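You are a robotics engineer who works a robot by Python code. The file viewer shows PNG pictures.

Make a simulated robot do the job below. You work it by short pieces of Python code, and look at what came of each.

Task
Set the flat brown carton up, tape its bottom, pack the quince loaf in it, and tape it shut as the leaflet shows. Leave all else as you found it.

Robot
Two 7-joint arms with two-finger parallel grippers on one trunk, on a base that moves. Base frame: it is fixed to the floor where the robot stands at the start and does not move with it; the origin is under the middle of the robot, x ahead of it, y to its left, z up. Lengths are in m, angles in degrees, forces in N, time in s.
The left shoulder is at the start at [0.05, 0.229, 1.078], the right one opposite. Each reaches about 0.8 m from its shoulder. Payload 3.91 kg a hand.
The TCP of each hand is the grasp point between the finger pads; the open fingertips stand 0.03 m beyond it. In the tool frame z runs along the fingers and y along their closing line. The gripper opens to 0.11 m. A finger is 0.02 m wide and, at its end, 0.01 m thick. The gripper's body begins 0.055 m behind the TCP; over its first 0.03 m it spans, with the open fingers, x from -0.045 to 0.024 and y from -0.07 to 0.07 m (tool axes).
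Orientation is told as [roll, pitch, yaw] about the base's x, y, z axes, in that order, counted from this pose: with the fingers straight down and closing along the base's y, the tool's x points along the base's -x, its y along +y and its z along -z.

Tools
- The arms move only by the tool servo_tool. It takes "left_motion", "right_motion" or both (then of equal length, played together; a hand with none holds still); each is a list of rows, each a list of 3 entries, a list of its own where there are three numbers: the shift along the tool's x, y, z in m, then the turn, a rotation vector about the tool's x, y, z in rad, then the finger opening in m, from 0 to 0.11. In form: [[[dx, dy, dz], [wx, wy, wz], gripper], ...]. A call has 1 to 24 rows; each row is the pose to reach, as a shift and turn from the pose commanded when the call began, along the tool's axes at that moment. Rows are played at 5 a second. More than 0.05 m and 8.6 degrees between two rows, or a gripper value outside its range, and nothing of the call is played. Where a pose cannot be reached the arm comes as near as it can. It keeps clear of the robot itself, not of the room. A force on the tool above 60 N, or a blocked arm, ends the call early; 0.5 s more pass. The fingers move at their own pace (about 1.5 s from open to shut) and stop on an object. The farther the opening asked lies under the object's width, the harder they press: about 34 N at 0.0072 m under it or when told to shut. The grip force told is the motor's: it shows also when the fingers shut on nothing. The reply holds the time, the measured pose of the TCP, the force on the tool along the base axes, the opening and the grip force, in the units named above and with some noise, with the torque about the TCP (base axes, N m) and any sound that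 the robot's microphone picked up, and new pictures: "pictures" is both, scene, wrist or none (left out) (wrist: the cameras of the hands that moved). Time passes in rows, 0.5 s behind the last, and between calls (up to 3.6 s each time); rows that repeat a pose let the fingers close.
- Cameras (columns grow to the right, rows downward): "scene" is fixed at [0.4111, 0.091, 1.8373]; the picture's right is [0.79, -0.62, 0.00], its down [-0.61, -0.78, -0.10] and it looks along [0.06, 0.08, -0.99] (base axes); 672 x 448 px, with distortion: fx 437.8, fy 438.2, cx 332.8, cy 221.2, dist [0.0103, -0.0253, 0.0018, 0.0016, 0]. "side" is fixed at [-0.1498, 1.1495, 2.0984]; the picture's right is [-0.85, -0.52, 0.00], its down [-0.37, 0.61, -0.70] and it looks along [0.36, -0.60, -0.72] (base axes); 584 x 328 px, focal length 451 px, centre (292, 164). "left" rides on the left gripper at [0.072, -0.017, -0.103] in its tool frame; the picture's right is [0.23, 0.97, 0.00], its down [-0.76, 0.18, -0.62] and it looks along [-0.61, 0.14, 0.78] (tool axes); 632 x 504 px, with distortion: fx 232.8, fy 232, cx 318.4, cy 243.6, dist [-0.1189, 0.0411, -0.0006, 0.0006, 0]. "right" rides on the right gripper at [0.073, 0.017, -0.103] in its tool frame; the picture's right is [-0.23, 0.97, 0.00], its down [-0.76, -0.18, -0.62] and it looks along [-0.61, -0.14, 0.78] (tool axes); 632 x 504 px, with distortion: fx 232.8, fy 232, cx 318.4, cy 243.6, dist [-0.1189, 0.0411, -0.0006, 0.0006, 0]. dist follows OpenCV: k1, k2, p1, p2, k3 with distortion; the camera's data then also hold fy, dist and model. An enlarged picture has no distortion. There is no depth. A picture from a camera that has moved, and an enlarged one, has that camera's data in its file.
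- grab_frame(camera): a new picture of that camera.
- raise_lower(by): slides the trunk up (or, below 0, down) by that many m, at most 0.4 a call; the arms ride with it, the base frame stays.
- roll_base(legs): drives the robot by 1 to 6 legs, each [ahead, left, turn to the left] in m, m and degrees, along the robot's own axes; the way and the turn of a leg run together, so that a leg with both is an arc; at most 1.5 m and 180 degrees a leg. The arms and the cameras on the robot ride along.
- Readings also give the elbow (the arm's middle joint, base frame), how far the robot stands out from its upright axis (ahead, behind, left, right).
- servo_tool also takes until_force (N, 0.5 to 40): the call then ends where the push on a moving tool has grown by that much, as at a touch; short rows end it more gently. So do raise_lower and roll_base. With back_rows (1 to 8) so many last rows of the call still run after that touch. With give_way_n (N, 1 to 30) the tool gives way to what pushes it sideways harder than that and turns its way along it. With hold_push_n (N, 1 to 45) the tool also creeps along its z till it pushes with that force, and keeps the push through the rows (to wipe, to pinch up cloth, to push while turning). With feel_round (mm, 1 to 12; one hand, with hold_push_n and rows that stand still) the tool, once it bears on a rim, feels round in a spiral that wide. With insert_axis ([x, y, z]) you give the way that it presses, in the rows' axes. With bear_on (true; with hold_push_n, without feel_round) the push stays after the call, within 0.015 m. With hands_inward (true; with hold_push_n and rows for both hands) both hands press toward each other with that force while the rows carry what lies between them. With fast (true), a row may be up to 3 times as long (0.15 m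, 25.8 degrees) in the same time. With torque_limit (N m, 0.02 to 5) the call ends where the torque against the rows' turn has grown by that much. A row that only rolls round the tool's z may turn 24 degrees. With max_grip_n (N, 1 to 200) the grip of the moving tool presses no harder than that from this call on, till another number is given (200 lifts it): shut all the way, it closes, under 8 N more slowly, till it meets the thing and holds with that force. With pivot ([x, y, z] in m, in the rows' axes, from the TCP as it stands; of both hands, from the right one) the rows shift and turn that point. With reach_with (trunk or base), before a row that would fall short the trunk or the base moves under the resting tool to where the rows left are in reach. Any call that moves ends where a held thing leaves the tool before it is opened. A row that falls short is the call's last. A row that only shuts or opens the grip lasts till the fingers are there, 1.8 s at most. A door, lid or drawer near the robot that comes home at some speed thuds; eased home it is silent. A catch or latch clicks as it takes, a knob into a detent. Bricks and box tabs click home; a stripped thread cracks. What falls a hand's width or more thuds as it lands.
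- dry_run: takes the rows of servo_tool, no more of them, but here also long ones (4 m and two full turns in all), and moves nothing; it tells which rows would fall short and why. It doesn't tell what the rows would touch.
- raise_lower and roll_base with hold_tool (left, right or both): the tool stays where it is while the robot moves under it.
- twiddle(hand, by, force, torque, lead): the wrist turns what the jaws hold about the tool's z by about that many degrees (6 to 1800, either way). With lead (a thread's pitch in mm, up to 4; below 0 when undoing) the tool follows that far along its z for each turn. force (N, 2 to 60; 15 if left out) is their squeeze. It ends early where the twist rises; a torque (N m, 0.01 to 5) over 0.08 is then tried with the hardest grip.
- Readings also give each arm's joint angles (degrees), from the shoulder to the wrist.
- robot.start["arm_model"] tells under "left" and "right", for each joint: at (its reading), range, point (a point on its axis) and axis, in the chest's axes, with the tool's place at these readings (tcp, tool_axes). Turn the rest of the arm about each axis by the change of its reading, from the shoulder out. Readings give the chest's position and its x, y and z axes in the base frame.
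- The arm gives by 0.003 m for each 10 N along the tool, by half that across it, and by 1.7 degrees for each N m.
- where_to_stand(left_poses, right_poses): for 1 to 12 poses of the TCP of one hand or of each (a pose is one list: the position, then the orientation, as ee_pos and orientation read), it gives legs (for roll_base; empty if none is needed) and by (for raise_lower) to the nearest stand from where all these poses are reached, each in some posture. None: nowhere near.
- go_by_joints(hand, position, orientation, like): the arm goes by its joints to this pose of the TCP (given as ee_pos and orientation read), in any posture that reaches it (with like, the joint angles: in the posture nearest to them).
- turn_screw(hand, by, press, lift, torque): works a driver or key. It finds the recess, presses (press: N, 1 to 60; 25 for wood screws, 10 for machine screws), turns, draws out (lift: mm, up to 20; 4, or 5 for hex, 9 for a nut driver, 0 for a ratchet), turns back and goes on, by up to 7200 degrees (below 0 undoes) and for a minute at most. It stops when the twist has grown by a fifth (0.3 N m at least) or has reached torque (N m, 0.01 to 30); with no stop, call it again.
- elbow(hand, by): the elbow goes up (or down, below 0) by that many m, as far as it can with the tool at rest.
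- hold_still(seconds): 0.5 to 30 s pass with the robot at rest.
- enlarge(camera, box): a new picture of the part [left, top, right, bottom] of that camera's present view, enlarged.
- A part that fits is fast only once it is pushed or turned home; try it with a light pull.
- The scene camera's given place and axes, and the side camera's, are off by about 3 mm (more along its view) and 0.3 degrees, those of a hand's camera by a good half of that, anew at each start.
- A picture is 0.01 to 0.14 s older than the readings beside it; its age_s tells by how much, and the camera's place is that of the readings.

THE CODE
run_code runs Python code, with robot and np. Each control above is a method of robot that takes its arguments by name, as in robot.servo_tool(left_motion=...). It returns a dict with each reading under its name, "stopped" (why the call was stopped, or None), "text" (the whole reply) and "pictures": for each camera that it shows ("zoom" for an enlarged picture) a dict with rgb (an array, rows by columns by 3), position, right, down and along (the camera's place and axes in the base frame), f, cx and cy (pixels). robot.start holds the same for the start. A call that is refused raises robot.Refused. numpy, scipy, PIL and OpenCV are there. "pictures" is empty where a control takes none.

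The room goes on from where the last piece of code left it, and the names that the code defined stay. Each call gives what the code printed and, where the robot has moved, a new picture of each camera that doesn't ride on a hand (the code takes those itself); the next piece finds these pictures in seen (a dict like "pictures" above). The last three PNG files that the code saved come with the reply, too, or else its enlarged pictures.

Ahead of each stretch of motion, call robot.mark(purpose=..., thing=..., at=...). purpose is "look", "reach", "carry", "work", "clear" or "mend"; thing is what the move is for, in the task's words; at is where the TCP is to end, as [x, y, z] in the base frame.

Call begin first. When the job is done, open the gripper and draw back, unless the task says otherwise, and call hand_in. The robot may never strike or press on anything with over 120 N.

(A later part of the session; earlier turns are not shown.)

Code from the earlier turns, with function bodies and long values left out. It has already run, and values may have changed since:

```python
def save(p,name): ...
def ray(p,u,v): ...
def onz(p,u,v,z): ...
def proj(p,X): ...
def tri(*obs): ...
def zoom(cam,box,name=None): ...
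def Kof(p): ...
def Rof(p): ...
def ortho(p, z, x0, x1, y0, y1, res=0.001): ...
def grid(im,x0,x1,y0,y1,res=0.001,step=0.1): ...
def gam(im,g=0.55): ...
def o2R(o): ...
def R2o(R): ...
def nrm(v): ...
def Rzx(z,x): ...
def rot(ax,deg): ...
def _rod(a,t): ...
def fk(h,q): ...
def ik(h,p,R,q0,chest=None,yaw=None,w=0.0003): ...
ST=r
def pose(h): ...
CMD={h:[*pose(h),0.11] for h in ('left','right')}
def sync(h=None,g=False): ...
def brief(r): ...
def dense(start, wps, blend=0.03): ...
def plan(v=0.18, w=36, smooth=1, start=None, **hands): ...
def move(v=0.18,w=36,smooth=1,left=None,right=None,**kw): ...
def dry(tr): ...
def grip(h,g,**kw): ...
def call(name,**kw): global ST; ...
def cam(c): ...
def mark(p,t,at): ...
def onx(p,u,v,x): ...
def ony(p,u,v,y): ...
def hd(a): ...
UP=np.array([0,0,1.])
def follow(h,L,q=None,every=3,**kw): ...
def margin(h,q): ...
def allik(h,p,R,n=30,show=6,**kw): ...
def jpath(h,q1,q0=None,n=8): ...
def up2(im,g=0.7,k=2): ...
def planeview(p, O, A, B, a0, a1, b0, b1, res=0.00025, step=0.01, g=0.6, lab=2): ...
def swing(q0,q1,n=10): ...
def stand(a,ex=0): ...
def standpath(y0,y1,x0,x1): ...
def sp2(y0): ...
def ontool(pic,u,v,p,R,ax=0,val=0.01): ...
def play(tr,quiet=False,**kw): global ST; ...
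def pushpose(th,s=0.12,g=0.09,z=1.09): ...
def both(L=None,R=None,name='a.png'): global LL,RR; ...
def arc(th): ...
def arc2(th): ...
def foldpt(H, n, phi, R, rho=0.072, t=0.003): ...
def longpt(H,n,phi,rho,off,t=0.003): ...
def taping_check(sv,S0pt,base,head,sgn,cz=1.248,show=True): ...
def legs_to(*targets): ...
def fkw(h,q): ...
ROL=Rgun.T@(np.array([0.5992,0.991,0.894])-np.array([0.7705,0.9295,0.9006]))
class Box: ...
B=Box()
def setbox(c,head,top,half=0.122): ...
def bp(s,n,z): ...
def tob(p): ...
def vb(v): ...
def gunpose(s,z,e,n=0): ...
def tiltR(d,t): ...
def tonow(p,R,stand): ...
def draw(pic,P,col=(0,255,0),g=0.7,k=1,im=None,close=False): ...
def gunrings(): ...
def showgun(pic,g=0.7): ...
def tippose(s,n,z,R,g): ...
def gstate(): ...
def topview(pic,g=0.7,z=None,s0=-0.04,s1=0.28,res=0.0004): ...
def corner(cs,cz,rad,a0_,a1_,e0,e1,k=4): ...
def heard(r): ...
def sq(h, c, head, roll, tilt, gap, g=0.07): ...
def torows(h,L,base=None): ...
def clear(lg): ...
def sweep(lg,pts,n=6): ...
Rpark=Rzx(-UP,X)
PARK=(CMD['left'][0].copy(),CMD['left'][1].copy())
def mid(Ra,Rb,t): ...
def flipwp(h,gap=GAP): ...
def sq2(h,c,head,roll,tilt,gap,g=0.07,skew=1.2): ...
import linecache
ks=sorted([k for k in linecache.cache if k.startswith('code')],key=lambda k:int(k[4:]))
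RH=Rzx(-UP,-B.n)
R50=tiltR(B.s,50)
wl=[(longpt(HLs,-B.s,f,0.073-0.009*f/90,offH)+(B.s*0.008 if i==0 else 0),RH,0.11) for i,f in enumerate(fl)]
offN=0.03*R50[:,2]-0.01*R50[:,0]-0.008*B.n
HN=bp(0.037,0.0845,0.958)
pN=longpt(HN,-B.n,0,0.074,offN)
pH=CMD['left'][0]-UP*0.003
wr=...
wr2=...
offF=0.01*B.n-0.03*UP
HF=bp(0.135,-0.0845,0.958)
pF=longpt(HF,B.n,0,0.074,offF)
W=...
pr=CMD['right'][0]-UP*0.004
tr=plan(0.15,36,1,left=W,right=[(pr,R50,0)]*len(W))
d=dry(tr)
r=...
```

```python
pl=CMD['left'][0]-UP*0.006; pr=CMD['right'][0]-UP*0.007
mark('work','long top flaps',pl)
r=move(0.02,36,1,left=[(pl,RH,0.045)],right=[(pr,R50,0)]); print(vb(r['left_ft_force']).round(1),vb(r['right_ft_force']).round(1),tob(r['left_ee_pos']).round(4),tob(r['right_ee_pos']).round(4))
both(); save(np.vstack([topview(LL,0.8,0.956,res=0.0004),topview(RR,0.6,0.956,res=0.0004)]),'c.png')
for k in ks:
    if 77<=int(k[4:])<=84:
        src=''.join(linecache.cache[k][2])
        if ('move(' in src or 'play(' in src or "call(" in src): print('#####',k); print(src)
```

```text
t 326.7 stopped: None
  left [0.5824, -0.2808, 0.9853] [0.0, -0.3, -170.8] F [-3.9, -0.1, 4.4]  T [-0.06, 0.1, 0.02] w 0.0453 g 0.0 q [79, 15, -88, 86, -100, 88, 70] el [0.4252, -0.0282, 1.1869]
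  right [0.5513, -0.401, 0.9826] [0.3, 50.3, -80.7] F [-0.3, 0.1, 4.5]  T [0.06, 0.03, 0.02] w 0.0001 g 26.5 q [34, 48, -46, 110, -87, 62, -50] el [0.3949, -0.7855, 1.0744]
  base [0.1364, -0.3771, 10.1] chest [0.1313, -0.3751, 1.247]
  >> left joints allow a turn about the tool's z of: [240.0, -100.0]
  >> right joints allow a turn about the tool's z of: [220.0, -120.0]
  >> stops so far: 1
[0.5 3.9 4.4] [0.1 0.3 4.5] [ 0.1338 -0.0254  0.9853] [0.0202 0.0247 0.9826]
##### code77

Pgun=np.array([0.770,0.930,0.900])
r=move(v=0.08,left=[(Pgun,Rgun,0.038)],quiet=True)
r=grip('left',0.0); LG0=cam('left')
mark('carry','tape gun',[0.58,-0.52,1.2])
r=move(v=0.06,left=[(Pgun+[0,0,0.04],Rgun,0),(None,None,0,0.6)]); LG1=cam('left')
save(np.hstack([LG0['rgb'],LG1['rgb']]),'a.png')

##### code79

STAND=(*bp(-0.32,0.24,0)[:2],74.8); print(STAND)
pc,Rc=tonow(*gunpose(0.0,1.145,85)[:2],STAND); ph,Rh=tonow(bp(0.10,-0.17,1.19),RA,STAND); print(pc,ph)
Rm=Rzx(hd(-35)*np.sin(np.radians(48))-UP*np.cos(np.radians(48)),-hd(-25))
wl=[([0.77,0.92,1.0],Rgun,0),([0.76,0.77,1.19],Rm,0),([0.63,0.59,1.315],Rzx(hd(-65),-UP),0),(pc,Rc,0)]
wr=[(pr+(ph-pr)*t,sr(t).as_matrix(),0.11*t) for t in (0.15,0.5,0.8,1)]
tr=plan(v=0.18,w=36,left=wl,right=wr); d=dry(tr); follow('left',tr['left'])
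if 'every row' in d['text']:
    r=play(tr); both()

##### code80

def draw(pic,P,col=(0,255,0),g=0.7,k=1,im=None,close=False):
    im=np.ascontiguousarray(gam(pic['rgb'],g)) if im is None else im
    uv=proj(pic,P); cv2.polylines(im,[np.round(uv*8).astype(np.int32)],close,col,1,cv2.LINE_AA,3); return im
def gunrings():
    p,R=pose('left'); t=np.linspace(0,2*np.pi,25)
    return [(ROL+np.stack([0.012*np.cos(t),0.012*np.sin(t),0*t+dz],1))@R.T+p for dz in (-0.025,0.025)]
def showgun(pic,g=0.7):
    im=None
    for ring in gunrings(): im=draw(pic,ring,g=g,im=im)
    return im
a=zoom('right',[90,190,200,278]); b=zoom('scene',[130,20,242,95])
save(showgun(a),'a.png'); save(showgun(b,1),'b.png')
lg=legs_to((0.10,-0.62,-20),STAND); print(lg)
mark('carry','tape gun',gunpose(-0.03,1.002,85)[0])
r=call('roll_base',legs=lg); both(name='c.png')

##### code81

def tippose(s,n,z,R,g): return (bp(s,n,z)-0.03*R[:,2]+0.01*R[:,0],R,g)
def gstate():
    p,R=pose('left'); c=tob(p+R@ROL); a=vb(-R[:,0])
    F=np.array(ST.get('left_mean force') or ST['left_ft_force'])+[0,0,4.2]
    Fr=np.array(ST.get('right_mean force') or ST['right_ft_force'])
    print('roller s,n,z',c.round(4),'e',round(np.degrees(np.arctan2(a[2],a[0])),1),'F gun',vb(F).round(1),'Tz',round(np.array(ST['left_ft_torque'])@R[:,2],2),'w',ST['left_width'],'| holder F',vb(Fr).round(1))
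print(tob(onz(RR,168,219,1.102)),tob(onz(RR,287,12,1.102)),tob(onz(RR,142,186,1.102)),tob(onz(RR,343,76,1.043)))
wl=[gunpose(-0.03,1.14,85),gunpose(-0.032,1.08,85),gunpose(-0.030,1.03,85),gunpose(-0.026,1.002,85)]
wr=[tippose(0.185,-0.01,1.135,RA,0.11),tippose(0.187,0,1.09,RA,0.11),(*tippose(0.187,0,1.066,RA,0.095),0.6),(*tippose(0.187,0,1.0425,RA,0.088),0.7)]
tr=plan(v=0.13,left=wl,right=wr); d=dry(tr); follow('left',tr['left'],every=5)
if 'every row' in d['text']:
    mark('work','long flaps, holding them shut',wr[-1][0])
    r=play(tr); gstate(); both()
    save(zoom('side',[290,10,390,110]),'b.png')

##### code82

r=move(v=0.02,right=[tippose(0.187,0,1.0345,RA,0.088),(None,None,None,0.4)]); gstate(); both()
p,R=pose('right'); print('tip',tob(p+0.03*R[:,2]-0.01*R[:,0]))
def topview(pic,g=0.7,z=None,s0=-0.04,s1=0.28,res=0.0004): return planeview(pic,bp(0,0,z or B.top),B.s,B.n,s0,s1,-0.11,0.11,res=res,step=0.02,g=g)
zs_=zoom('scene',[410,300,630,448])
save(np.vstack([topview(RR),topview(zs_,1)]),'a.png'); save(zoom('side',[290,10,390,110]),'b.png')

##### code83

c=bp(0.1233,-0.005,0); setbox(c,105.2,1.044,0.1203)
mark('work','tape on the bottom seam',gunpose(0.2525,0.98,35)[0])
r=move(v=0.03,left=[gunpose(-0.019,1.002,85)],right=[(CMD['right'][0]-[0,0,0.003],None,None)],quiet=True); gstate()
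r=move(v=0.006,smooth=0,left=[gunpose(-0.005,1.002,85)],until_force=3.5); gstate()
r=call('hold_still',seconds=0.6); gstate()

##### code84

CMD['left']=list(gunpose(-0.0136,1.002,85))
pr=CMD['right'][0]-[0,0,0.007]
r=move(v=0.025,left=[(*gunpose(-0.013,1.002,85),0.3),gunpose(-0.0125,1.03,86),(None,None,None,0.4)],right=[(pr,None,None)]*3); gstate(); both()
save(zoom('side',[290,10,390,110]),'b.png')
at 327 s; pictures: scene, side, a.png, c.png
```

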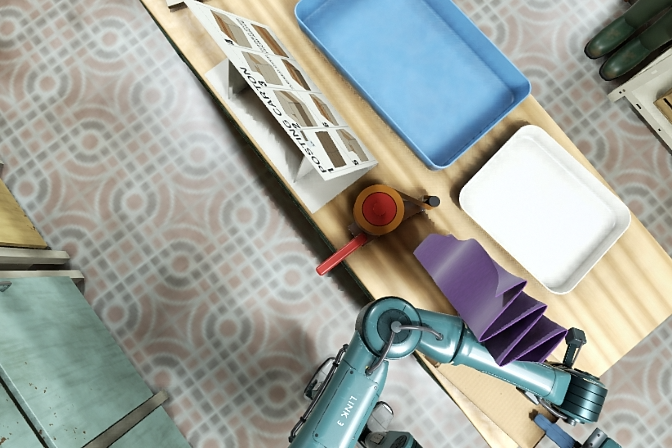

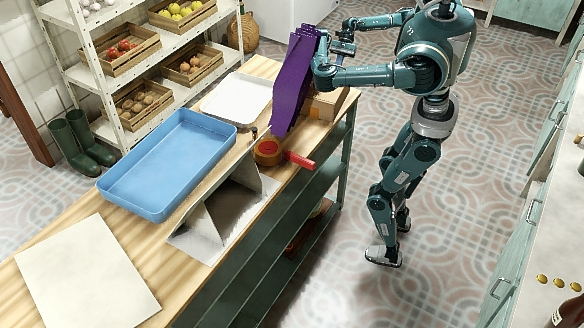

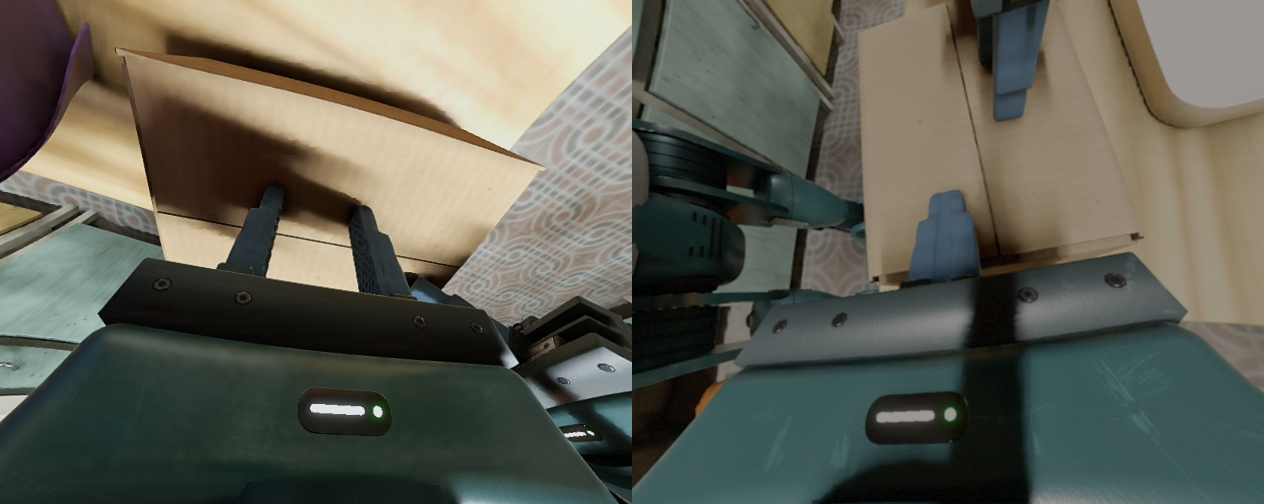

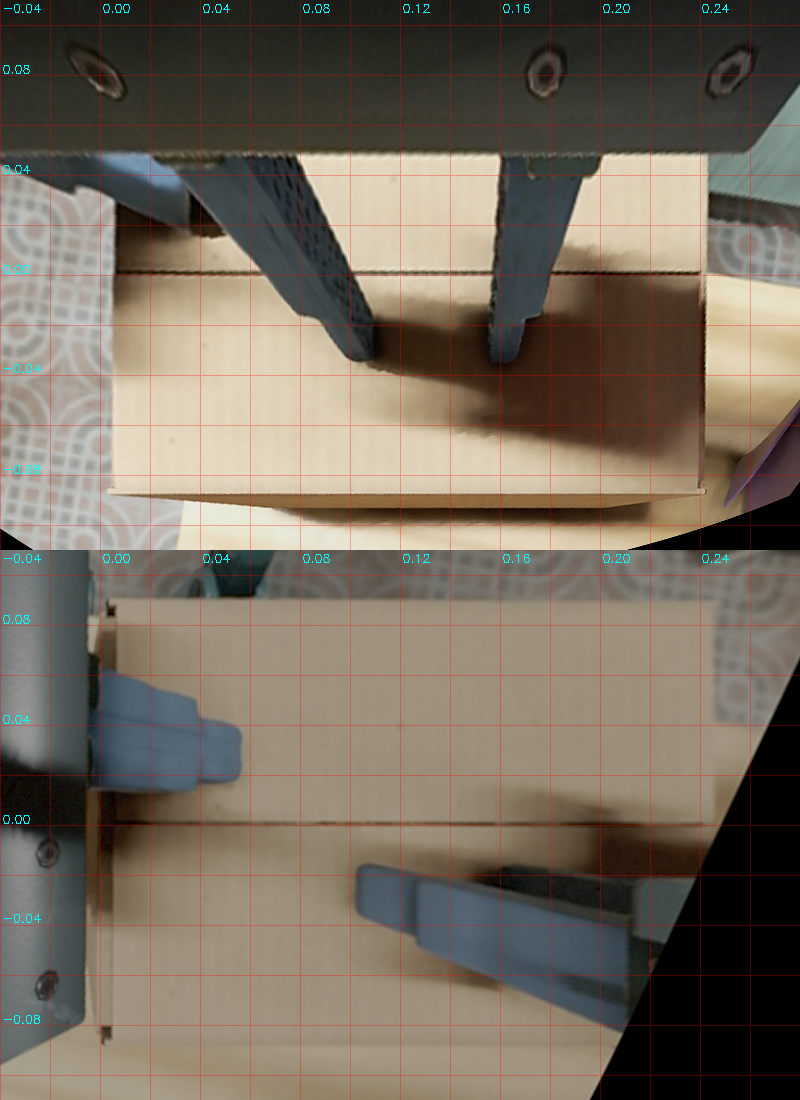

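```python
setbox(bp(0.1227,0.001,0),99.3,0.956,0.1222)
RA=tiltR(hd(B.head+45),35); RB=tiltR(B.n,42)
STAND=(*bp(-0.32,0.24,0)[:2],B.head-30); print(STAND)
ph,Rh=tonow(*tippose(0.10,-0.02,1.06,RA,0.11)[:2],STAND); print(ph,R2o(Rh))
PG=PARK[0].copy(); print(PG)
wl=[(bp(0.134,-0.034,1.02),RH,0.045,0.4),(bp(0.138,-0.044,1.065),RH,0.045,0.4),(np.array([0.46,-0.2,1.085]),RH,0.045),(np.array([0.42,-0.02,1.04]),Rpark,0.045),(PG+[-0.015,-0.003,0.085],Rpark,0.045),(PG+[0,0,0.05],Rpark,0.045,0.3),(PG,Rpark,0.042,0.6)]
wr=[(bp(0.02,0.032,1.02),R50,0),(bp(0.018,0.042,1.062),R50,0),(ph*0.5+0.5*bp(0.018,0.042,1.10),mid(R50,Rh,0.5),0.11),(ph,Rh,0.11),(ph,Rh,0.11),(ph,Rh,0.11),(ph,Rh,0.11)]
tr=plan(0.2,38,1,left=wl,right=wr); d=dry(tr); follow('left',tr['left'],every=4)
if 'every row' in d['text']:
    mark('reach','tape gun',PG)
    r=play(tr); both(); save(zoom('side',(270,10,390,130)),'b.png')
```

```text
(np.float64(0.39277175018750227), np.float64(-0.7711961083040784), 69.3)
[ 0.6188 -0.3091  1.0903] [  0.      35.     -94.5137]
[0.4943 0.1003 0.8885]
22 rows; every row is in reach
0 [ 0.586 -0.279  0.993] [  80   15  -88   86 -100   89   70] 0.0 0.0 [ 0.423 -0.027  1.193]
4 [ 0.582 -0.264  1.067] [ 86  18 -83  90 -94  96  71] 0.0 0.0 [ 0.421 -0.012  1.229]
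8 [ 0.456 -0.181  1.08 ] [ 85  42 -80 124 -89  98  80] 0.0 0.0 [0.341 0.094 1.23 ]
12 [ 0.423 -0.031  1.042] [ 79  73 -81 128 -93  91  45] 0.0 0.0 [0.194 0.164 1.23 ]
16 [0.479 0.093 0.972] [ 73  73 -85 100 -97  80  18] 0.0 0.0 [0.192 0.164 1.217]
20 [0.494 0.1   0.897] [  67   66  -89   90 -100   70   15] 0.0 0.0 [0.218 0.154 1.191]
21 [0.494 0.1   0.888] [  66   66  -89   89 -100   69   15] 0.0 0.0 [0.219 0.153 1.188]
t 331.5 stopped: None
  left [0.4946, 0.0994, 0.8878] [0.0, 0.1, -180.0] F [0.1, 0.7, 1.0]  T [-0.03, -0.01, 0.01] w 0.0424 g 0.0 q [64, 66, -87, 90, -101, 70, 15] el [0.2209, 0.1528, 1.1849]
  right [0.6199, -0.3097, 1.0915] [0.2, 34.8, -94.7] F [-0.1, 1.2, -0.9]  T [0.04, -0.03, 0.01] w 0.1099 g 0.2 q [64, 28, -56, 100, -102, 80, -14] el [0.5017, -0.6745, 1.1361]
  base [0.1364, -0.3771, 10.1] chest [0.1323, -0.3749, 1.2485]
  >> left joints allow a turn about the tool's z of: [180.0, -150.0]
  >> right joints allow a turn about the tool's z of: [200.0, -160.0]
  >> stops so far: 1
at 332 s; pictures: scene, side, a.png, b.png
```

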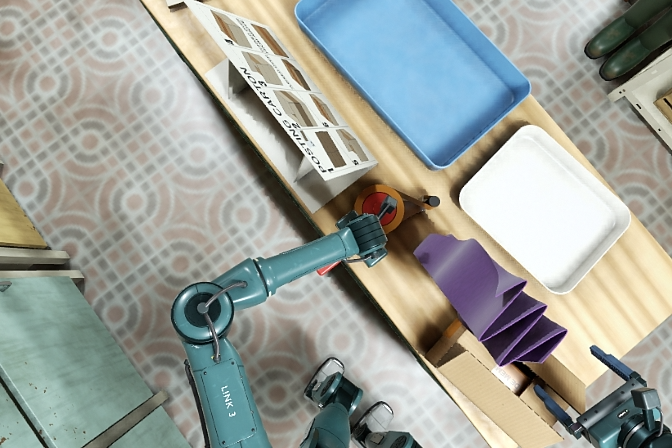

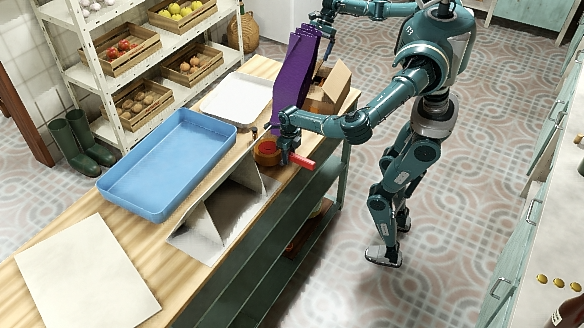

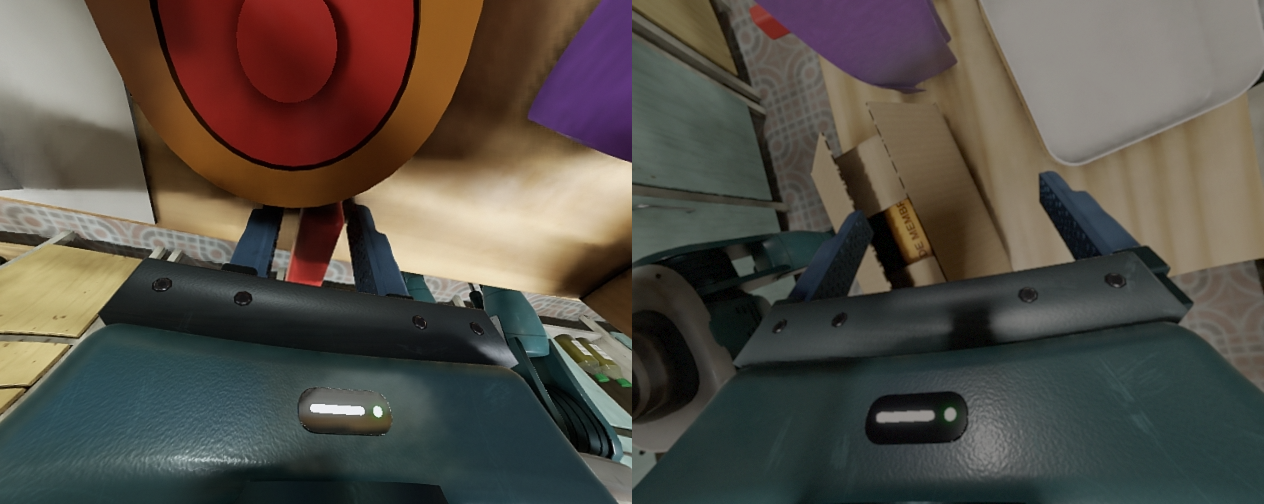

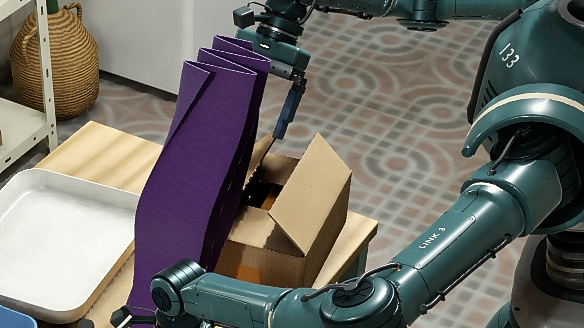

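```python
r=grip('left',0.0)
mark('carry','tape gun',gunpose(-0.026,B.top-0.054,85)[0])
if 0.019<r['left_width']<0.025:
    r=move(0.2,36,1,left=[(PG+[0,0,0.03],Rpark,0,0.4),(np.array([0.45,0.085,1.11]),Rpark,0)]); both()
ch=np.array([STAND[0],STAND[1],1.247]); T=B.top
def fromnow(p,R,stand):
    c=np.array(ST['chest position']); C=np.array(ST['chest axes']).T; Q=rot(UP,stand[2]-np.degrees(np.arctan2(C[1,0],C[0,0])))
    return Q@(p-[c[0],c[1],0])+[stand[0],stand[1],0],Q@R
p0,R0_=fromnow(*pose('left'),STAND); g0=gunpose(-0.035,T+0.03,85)
path=[(p0+(g0[0]-p0)*t,mid(R0_,g0[1],t),0) for t in np.linspace(0.1,1,10)]+[gunpose(*a) for a in ((-0.026,T-0.054,85),(0,T-0.054,86.5),(0,T,86.5),(0.03,T+0.0077,83),(0.08,T+0.0077,74),(0.125,T+0.0077,65),(0.18,T+0.006,52),(0.234,T+0.0035,38),(0.2575,T,35),(0.2525,T-0.05,34),(0.30,T-0.05,62),(0.365,T+0.01,78))]
follow('left',path,every=1,chest=ch,yaw=STAND[2])
for P,R,g in path[:10]: print(tob(P+R@ROL).round(3))
lg=legs_to((0.19,-0.69,48),STAND); print(lg,clear(lg))
pl,Rl=pose('left'); pr,Rr=pose('right')
for P,h,q in sweep(lg,[pr,pl+Rl@ROL],n=4): print('  ',P[:2].round(3),round(h),q[0].round(3),q[1].round(3))
```

```text
t 332.3 stopped: None
  left [0.494, 0.1002, 0.8892] [0.0, 0.1, -180.0] F [-0.3, -1.7, 0.5] [-0.04, -0.1, 0.15] T [-0.01, 0.0, -0.03] w 0.0218 g 34.0 q [64, 66, -87, 90, -101, 70, 15] el [0.2179, 0.1505, 1.1883]
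  right [0.6198, -0.3097, 1.0915] [0.2, 34.8, -94.7] F [1.2, 0.0, 0.7] [-0.33, 0.26, 0.05] T [0.0, -0.01, 0.03] w 0.1099 g 0.2 q [64, 28, -56, 100, -102, 80, -14] el [0.4978, -0.6746, 1.1347]
  base [0.1364, -0.3771, 10.1] chest [0.1323, -0.3749, 1.2485]
  >> left joints allow a turn about the tool's z of: [180.0, -150.0]
  >> stops so far: 1
t 334.3 stopped: None
  left [0.4506, 0.0863, 1.1102] [0.1, -0.5, -179.9] F [0.1, 0.5, -4.4]  T [-0.09, 0.25, -0.05] w 0.0218 g 33.9 q [87, 78, -76, 109, -87, 100, 20] el [0.1679, 0.1667, 1.2444]
  right [0.6201, -0.3095, 1.0913] [0.1, 34.8, -94.7] F [-0.7, 0.5, 0.7]  T [0.01, 0.0, -0.01] w 0.1099 g 0.1 q [64, 28, -55, 100, -102, 80, -14] el [0.4983, -0.6717, 1.1353]
  base [0.1364, -0.3771, 10.1] chest [0.1331, -0.3752, 1.2472]
  >> left joints allow a turn about the tool's z of: [190.0, -150.0]
  >> stops so far: 1
0 [ 0.204 -0.282  1.116] [ 87  74 -76 107 -76 101  34] 0.0 0.0 [-0.041 -0.443  1.246]
1 [ 0.246 -0.303  1.122] [ 86  72 -76 106 -66  97  48] 0.0 0.0 [-0.032 -0.433  1.243]
2 [ 0.288 -0.324  1.127] [ 84  70 -75 108 -58  90  61] 0.0 0.0 [-0.027 -0.428  1.239]
3 [ 0.329 -0.345  1.133] [ 82  70 -76 111 -51  80  72] 0.0 0.0 [-0.025 -0.426  1.234]
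4 [ 0.371 -0.366  1.139] [ 79  69 -76 115 -46  66  82] 0.0 0.0 [-0.024 -0.425  1.227]
5 [ 0.413 -0.387  1.144] [ 76  68 -77 121 -44  50  92] 0.0 0.0 [-0.021 -0.423  1.22 ]
6 [ 0.455 -0.408  1.15 ] [ 75  66 -81 128 -47  32 104] 0.0 0.0 [-0.011 -0.415  1.213]
7 [ 0.497 -0.429  1.156] [  88   60 -101  134  -48    5  115] 0.0 0.0 [ 0.016 -0.391  1.239]
8 [ 0.538 -0.45   1.161] [  93   48 -110  138  -32  -23  109] 0.0 0.0 [ 0.072 -0.359  1.252]
9 [ 0.58  -0.471  1.167] [  86   33 -107  138  -25  -48  109] 0.0 0.0 [ 0.147 -0.338  1.225]
10 [ 0.579 -0.462  1.083] [  73   34 -111  130  -46  -44  115] 0.0 0.0 [ 0.139 -0.35   1.163]
11 [ 0.575 -0.441  1.083] [  74   36 -111  128  -48  -40  117] 0.0 0.0 [ 0.126 -0.351  1.169]
12 [ 0.575 -0.441  1.137] [  84   37 -110  133  -36  -41  114] 0.0 0.0 [ 0.127 -0.343  1.213]
13 [ 0.569 -0.4    1.145] [  84   42 -106  129  -38  -32  121] 0.0 0.0 [ 0.1   -0.35   1.215]
14 [ 0.556 -0.323  1.145] [ 72  48 -89 117 -43 -11 133] 0.0 0.0 [ 0.07  -0.368  1.177]
15 [ 0.544 -0.25   1.14 ] [ 60  46 -70 103 -37   7 131] 0.0 0.0 [ 0.073 -0.38   1.137]
16 [ 0.529 -0.158  1.124] [ 59  39 -63  80 -28  25 132] 0.0 0.0 [ 0.104 -0.374  1.124]
17 [ 0.514 -0.069  1.097] [ 64  27 -61  45 -23  47 135] 0.0 0.0 [ 0.173 -0.356  1.133]
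18 [ 0.509 -0.038  1.087] [ 70  16 -61  17 -22  61 132] 0.0001 0.0 [ 0.236 -0.35   1.154]
19 [ 0.51  -0.041  1.034] [ 68  11 -60   8 -20  64 126] 0.0064 1.6 [ 0.26  -0.359  1.141]
20 [ 0.514 -0.069  1.08 ] [ 62  25 -57  42 -26  49 110] 0.0 0.0 [ 0.182 -0.36   1.122]
21 [ 0.512 -0.054  1.148] [ 69  26 -57  43 -31  49 103] 0.0 0.0 [ 0.179 -0.348  1.153]
[0.328 0.226 1.095]
[0.315 0.212 1.084]
[0.295 0.197 1.069]
[0.266 0.182 1.052]
[0.229 0.164 1.034]
[0.186 0.143 1.017]
[0.136 0.116 1.002]
[0.081 0.083 0.992]
[0.023 0.045 0.986]
[-0.035  0.     0.986]
[[-0.10701924706067727, -0.3050947016330192, 37.9], [0.03636209011724119, -0.2166570218605294, 21.299999999999997]] 0.315
   [ 0.13  -0.458] 20 [ 0.596 -0.311  1.091] [0.546 0.047 1.102]
   [ 0.137 -0.538] 29 [ 0.573 -0.317  1.091] [0.464 0.028 1.102]
   [ 0.157 -0.616] 39 [ 0.55  -0.327  1.091] [ 0.386 -0.004  1.102]
   [ 0.19 -0.69] 48 [ 0.53  -0.34   1.091] [ 0.315 -0.048  1.102]
   [ 0.238 -0.717] 53 [ 0.544 -0.337  1.091] [ 0.303 -0.067  1.102]
   [ 0.288 -0.74 ] 59 [ 0.557 -0.333  1.091] [ 0.292 -0.086  1.102]
   [ 0.339 -0.758] 64 [ 0.57  -0.328  1.091] [ 0.283 -0.107  1.102]
   [ 0.393 -0.771] 69 [ 0.582 -0.321  1.091] [ 0.276 -0.128  1.102]
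at 334 s; pictures: scene, side, a.png
```

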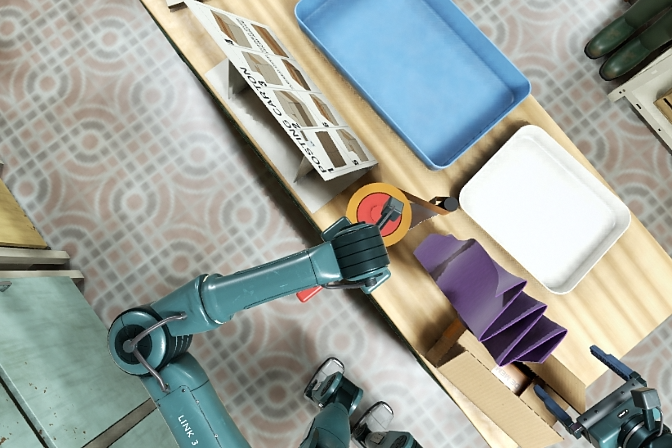

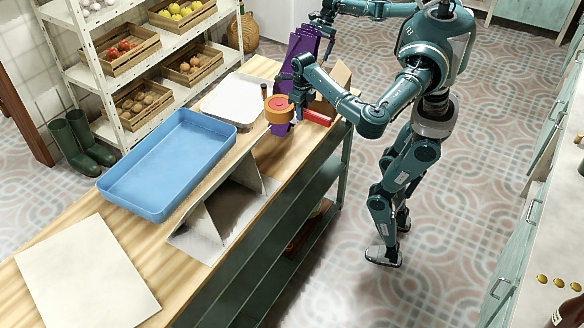

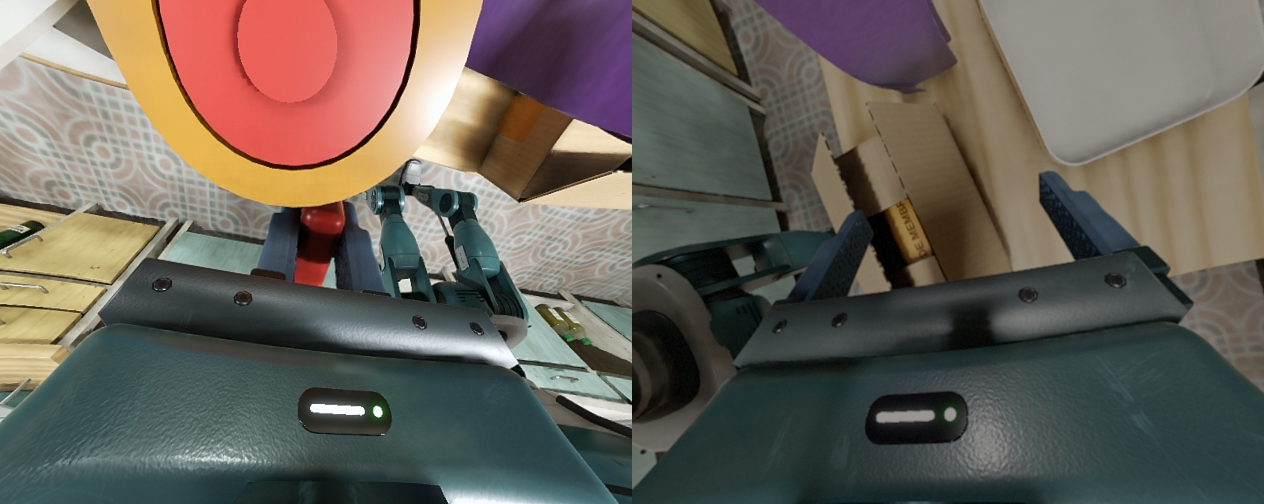

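```python
tests=[('left',gunpose(-0.028,T+0.02,84),[86,33,-107,138,-25,-48,109]),('left',gunpose(0.2525,T-0.052,35),[66,20,-60,35,-22,58,128]),('right',tippose(0.187,0,T-0.008,RA,0.088),[60,28,-56,90,-102,70,-14]),('right',tippose(0.05,-0.074,T-0.0105,RB,0.04),[50,45,-56,90,-80,70,-30])]
for ang in (260,254,248):
    P=np.array([0.447,-0.46,0])+0.313*hd(ang)
    for h_ in (69,64,59):
        out=[]
        for h,(p,R,g),q0 in tests:
            q,e,ea,el=ik(h,p,R,q0,chest=P+UP*1.247,yaw=h_); out.append((q.round().astype(int).tolist(),float(round(e,3))))
        print(P[:2].round(3),h_,out)
```

```text
[ 0.393 -0.768] 69 [([85, 35, -107, 137, -28, -46, 110], 0.0), ([68, 11, -59, 8, -21, 65, 125], 0.003), ([61, 14, -64, 72, -107, 66, -28], 0.0), ([58, 29, -60, 73, -78, 89, -84], 0.0)]
[ 0.393 -0.768] 64 [([84, 40, -108, 141, -29, -49, 109], 0.0), ([60, 26, -57, 30, -19, 56, 128], 0.0), ([63, 6, -65, 65, -106, 66, -32], 0.0), ([61, 21, -62, 66, -79, 91, -87], 0.0)]
[ 0.393 -0.768] 59 [([85, 45, -111, 143, -32, -52, 111], 0.006), ([55, 37, -55, 43, -17, 50, 129], 0.0), ([64, -2, -65, 57, -105, 66, -37], 0.0), ([63, 13, -63, 58, -80, 93, -90], 0.0)]
[ 0.361 -0.761] 69 [([85, 28, -106, 133, -25, -48, 110], 0.0), ([68, 8, -59, 8, -21, 62, 124], 0.003), ([60, 18, -62, 74, -105, 67, -31], 0.0), ([58, 32, -58, 72, -78, 91, -87], 0.0)]
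[ 0.361 -0.761] 64 [([85, 32, -107, 136, -26, -52, 109], 0.0), ([61, 23, -58, 30, -20, 53, 128], 0.0), ([62, 10, -63, 67, -105, 67, -35], 0.0), ([61, 24, -61, 65, -79, 93, -90], 0.0)]
[ 0.361 -0.761] 59 [([84, 37, -108, 140, -26, -56, 108], 0.0), ([56, 34, -56, 43, -18, 47, 129], 0.0), ([64, 2, -64, 59, -104, 67, -39], 0.0), ([64, 16, -63, 56, -80, 95, -94], 0.0)]
[ 0.33 -0.75] 69 [([85, 21, -105, 128, -23, -51, 109], 0.0), ([68, 5, -59, 8, -21, 59, 124], 0.003), ([59, 22, -61, 76, -103, 68, -33], 0.0), ([57, 35, -57, 71, -77, 94, -91], 0.0)]
[ 0.33 -0.75] 64 [([84, 25, -106, 132, -23, -55, 108], 0.0), ([61, 20, -58, 31, -20, 49, 128], 0.0), ([61, 14, -62, 69, -103, 68, -37], 0.0), ([61, 27, -60, 64, -78, 95, -93], 0.0)]
[ 0.33 -0.75] 59 [([84, 30, -106, 136, -23, -59, 107], 0.0), ([56, 31, -56, 44, -18, 44, 129], 0.0), ([63, 6, -63, 62, -102, 69, -41], 0.0), ([64, 18, -62, 55, -79, 97, -97], 0.0)]
at 334 s; pictures: none, as the robot has not moved
```

```python
STAND=(0.35,-0.764,63)
lg=legs_to((0.18,-0.67,46),STAND); print(lg,clear(lg))
for P,h,q in sweep(lg,[pr,pl+Rl@ROL],n=4): print('  ',P[:2].round(3),round(h),q[0].round(3),q[1].round(3))
if clear(lg)>0.308:
    r=call('roll_base',legs=lg); both(); gstate()
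    save(topview(RR,0.6,1.012,res=0.0004),'c.png')
```

```text
[[-0.1008976258777839, -0.283614474429514, 35.9], [0.02227425812069889, -0.19369542899730877, 17.0]] 0.315
   [ 0.13  -0.452] 19 [ 0.597 -0.31   1.091] [0.55  0.049 1.102]
   [ 0.135 -0.527] 28 [ 0.574 -0.314  1.091] [0.472 0.033 1.102]
   [ 0.152 -0.6  ] 37 [ 0.553 -0.321  1.091] [0.397 0.006 1.102]
   [ 0.18 -0.67] 46 [ 0.532 -0.332  1.091] [ 0.327 -0.033  1.102]
   [ 0.22  -0.698] 50 [ 0.546 -0.335  1.091] [ 0.32  -0.052  1.102]
   [ 0.262 -0.723] 54 [ 0.56  -0.337  1.091] [ 0.313 -0.072  1.102]
   [ 0.305 -0.745] 59 [ 0.574 -0.338  1.091] [ 0.308 -0.092  1.102]
   [ 0.35  -0.764] 63 [ 0.588 -0.337  1.091] [ 0.305 -0.112  1.102]
t 339.4 stopped: None
  left [0.17, -0.2284, 1.1091] [0.2, -0.3, -126.8] F [0.9, 0.9, -3.7]  T [-0.24, 0.08, -0.01] w 0.0218 g 34.6 q [87, 78, -76, 109, -87, 100, 20] el [-0.0665, -0.4009, 1.2471]
  right [0.5863, -0.3264, 1.0933] [0.2, 34.8, -41.6] F [-0.6, 0.6, -0.2]  T [-0.01, 0.0, 0.01] w 0.1099 g 0.1 q [64, 28, -55, 100, -102, 80, -14] el [0.8086, -0.6406, 1.1339]
  base [0.3482, -0.7567, 63.7] chest [0.347, -0.757, 1.2468]
  >> stops so far: 1
roller s,n,z [0.3509 0.2196 1.1017] e 179.6 F gun [ 0.7 -1.   0.5] Tz 0.01 w 0.0218 | holder F [ 0.7  0.5 -0.2]
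at 339 s; pictures: scene, side, a.png, c.png
```

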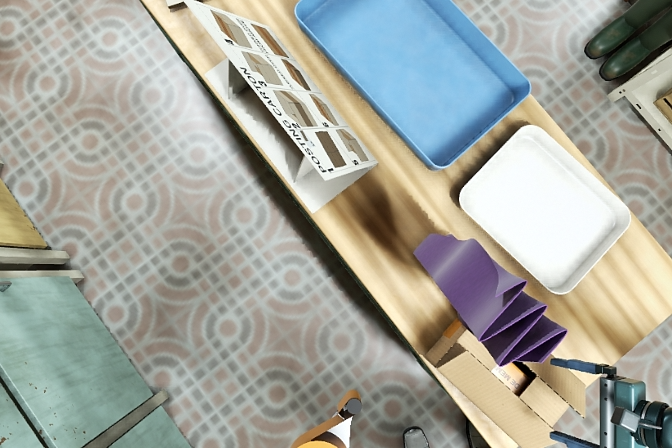

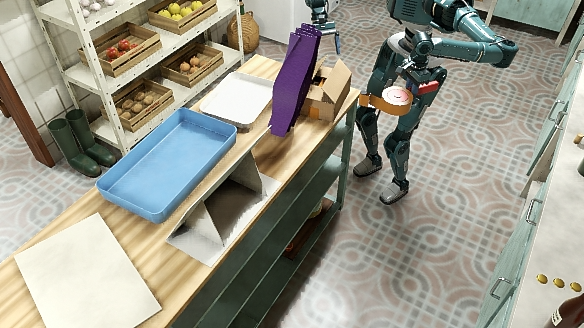

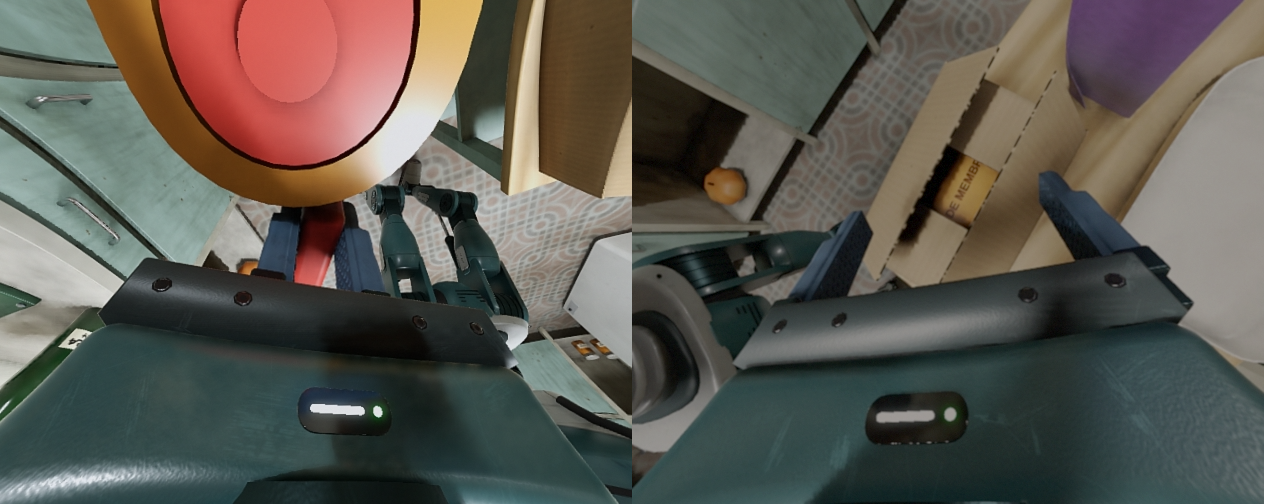

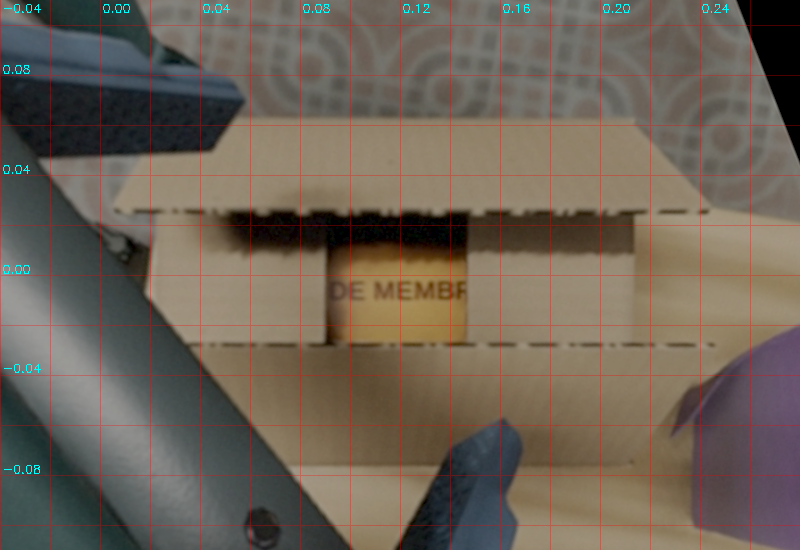

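```python
p0,R0_=CMD['left'][:2]; g0=gunpose(-0.035,T+0.03,85)
def sw(t,d): return (p0+(g0[0]-p0)*t+B.s*d[0]+B.n*d[1]+UP*d[2],mid(R0_,g0[1],t),0)
wl=[sw(0.25,(-0.01,0.01,0.025)),sw(0.5,(-0.02,0.02,0.045)),sw(0.78,(-0.025,0.02,0.05)),sw(0.96,(-0.015,0,0.025)),gunpose(-0.030,T-0.02,85),gunpose(-0.024,T-0.053,85.5)]
wr=[tippose(0.18,-0.002,T+0.09,RA,0.11),tippose(0.187,-0.001,T+0.048,RA,0.11),(*tippose(0.187,-0.001,T+0.024,RA,0.095),0.6),(*tippose(0.187,0,T+0.0005,RA,0.088),0.7),(*tippose(0.187,0,T-0.007,RA,0.088),0.4),(*tippose(0.187,0,T-0.008,RA,0.088),0.4)]
tr=plan(0.18,38,1,left=wl,right=wr); d=dry(tr); follow('left',tr['left'],every=4)
print([tob(P+R@ROL).round(3).tolist() for P,R,g in tr['left'][6::2]])
if 'every row' in d['text']:
    mark('work','long top flaps, holding them shut',wr[-1][0])
    r=play(tr); gstate(); both(); save(zoom('side',(290,30,390,130)),'b.png'); save(topview(RR,0.6),'c.png')
```

```text
25 rows; every row is in reach
0 [ 0.179 -0.235  1.113] [ 87  77 -76 109 -84 101  24] 0.0 0.0 [-0.064 -0.4    1.247]
4 [ 0.252 -0.291  1.144] [ 87  73 -74 109 -62  97  53] 0.0 0.0 [-0.048 -0.383  1.247]
8 [ 0.325 -0.347  1.171] [ 85  73 -73 116 -48  78  78] 0.0 0.0 [-0.048 -0.383  1.243]
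12 [ 0.402 -0.4    1.191] [ 82  72 -75 129 -45  46 103] 0.0 0.0 [-0.044 -0.38   1.236]
16 [ 0.484 -0.448  1.203] [ 123   53 -127  142  -49  -12  131] 0.0 0.0 [ 0.027 -0.349  1.343]
20 [ 0.57  -0.472  1.166] [ 107   23 -124  137  -27  -60  126] 0.0 0.0 [ 0.197 -0.311  1.321]
24 [ 0.579 -0.461  1.084] [  92   19 -130  128  -41  -65  129] 0.0 0.0 [ 0.22  -0.305  1.246]
[[0.294, 0.187, 1.099], [0.261, 0.178, 1.09], [0.22, 0.166, 1.079], [0.174, 0.148, 1.065], [0.121, 0.125, 1.052], [0.065, 0.095, 1.04], [0.011, 0.05, 1.02], [-0.027, 0.012, 0.986], [-0.028, -0.0, 0.927], [-0.024, 0.0, 0.903]]
t 347.6 stopped: None
  left [0.5789, -0.4585, 1.0839] [-88.3, -85.6, 97.8] F [-1.1, 0.0, -4.4]  T [0.09, 0.03, 0.0] w 0.0218 g 34.6 q [77, 28, -114, 128, -41, -54, 114] el [0.1679, -0.3088, 1.1732]
  right [0.5566, -0.2384, 0.9841] [0.0, 35.7, -35.0] F [0.2, -0.4, 12.7]  T [-0.08, 0.19, 0.21] w 0.089 g 0.0 q [62, 11, -62, 68, -104, 68, -37] el [0.7373, -0.5878, 1.1111]
  base [0.3485, -0.7568, 63.7] chest [0.3485, -0.7585, 1.2467]
  >> left joints allow a turn about the tool's z of: [320.0, -180.0]
  >> right joints allow a turn about the tool's z of: [220.0, -130.0]
  >> stops so far: 1
roller s,n,z [-0.021  -0.0003  0.903 ] e 85.6 F gun [ 0.2  1.1 -0.2] Tz 0.09 w 0.0218 | holder F [-0.4 -0.1 12.7]
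at 348 s; pictures: scene, side, a.png, b.png, c.png
```

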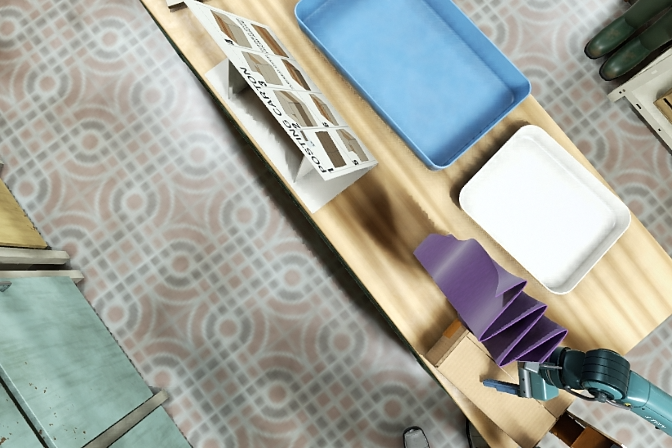

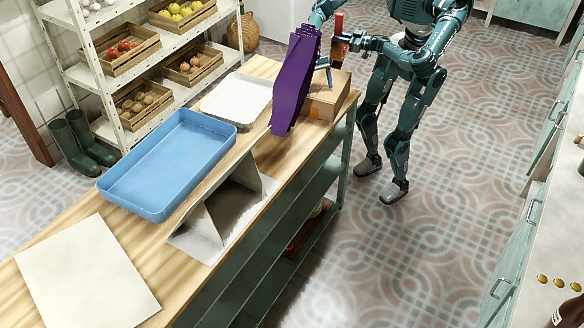

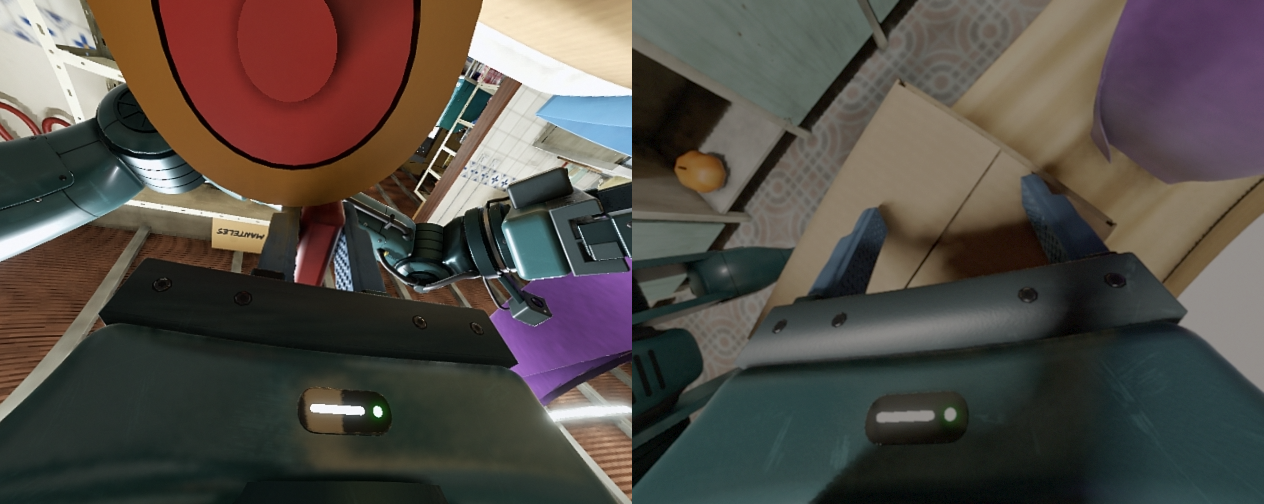

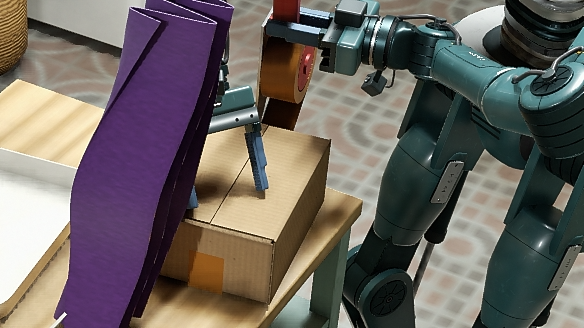

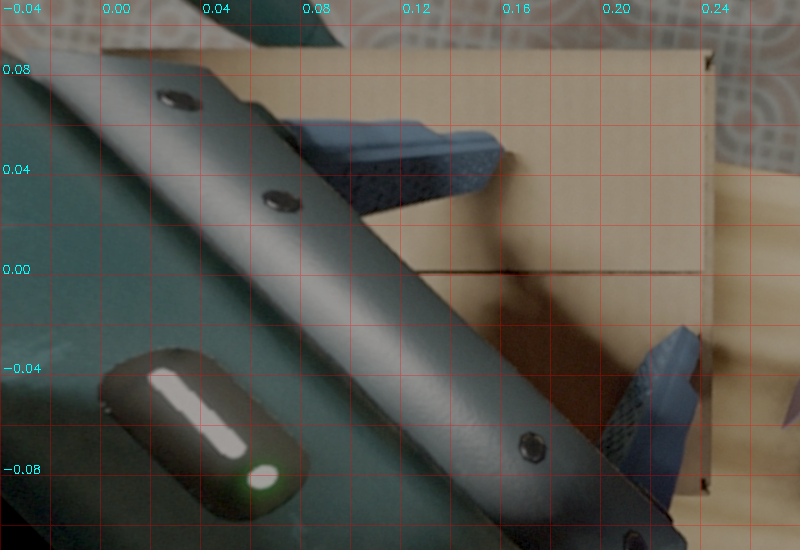

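```python
N0=0.001
mark('work','tape on the top seam',gunpose(0.2525,T-0.05,35)[0])
r=move(v=0.025,left=[gunpose(-0.001,T-0.052,86.5,N0),(None,None,None,0.2)],quiet=True); gstate(); print(heard(r))
```

```text
roller s,n,z [-0.0107  0.0002  0.904 ] e 84.4 F gun [-5.5  0.1 -0.2] Tz -0.85 w 0.0218 | holder F [ 1.2 -0.4 13.1]
['heard: rip']
at 349 s; pictures: scene, side
```

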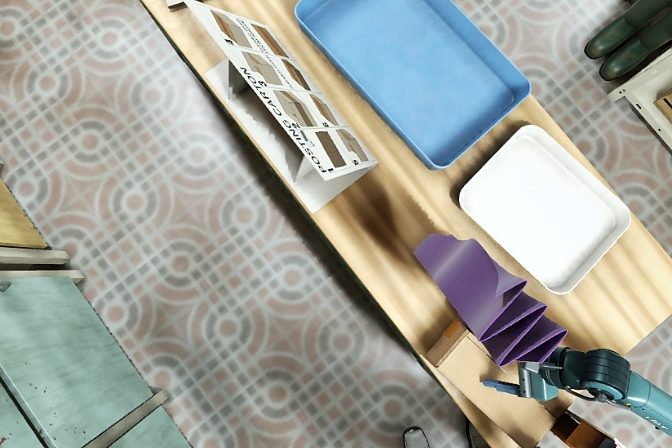

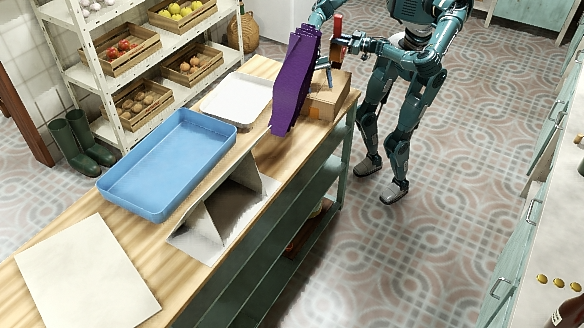

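```python
r=move(v=0.025,left=[gunpose(-0.0007,T-0.011,86.5,N0)],quiet=True); gstate(); print(heard(r))
if not r['stopped'] and heard(r):
    wl=[gunpose(-0.0007,T-0.002,86.5,N0),gunpose(0.0015,T+0.0045,86,N0),gunpose(0.007,T+0.0075,85,N0),gunpose(0.05,T+0.0077,88,N0)]
    r=move(v=0.035,left=wl,quiet=True); gstate(); print(heard(r))
both(); save(zoom('side',(290,30,390,130)),'b.png'); save(topview(zoom('scene',(410,290,630,448)),1.0),'c.png')
```

```text
roller s,n,z [-0.008  -0.0002  0.9434] e 84.6 F gun [-4.  -0.5 -0.3] Tz -0.91 w 0.0218 | holder F [ 1.6 -1.1 11.9]
['heard: snap, rip, rip']
roller s,n,z [ 0.0376 -0.002   0.966 ] e 85.2 F gun [-8.  -0.6  6.6] Tz -1.39 w 0.0265 | holder F [ 2.3  0.8 11.1]
['heard: rip']
at 354 s; pictures: scene, side, a.png, b.png, c.png
```

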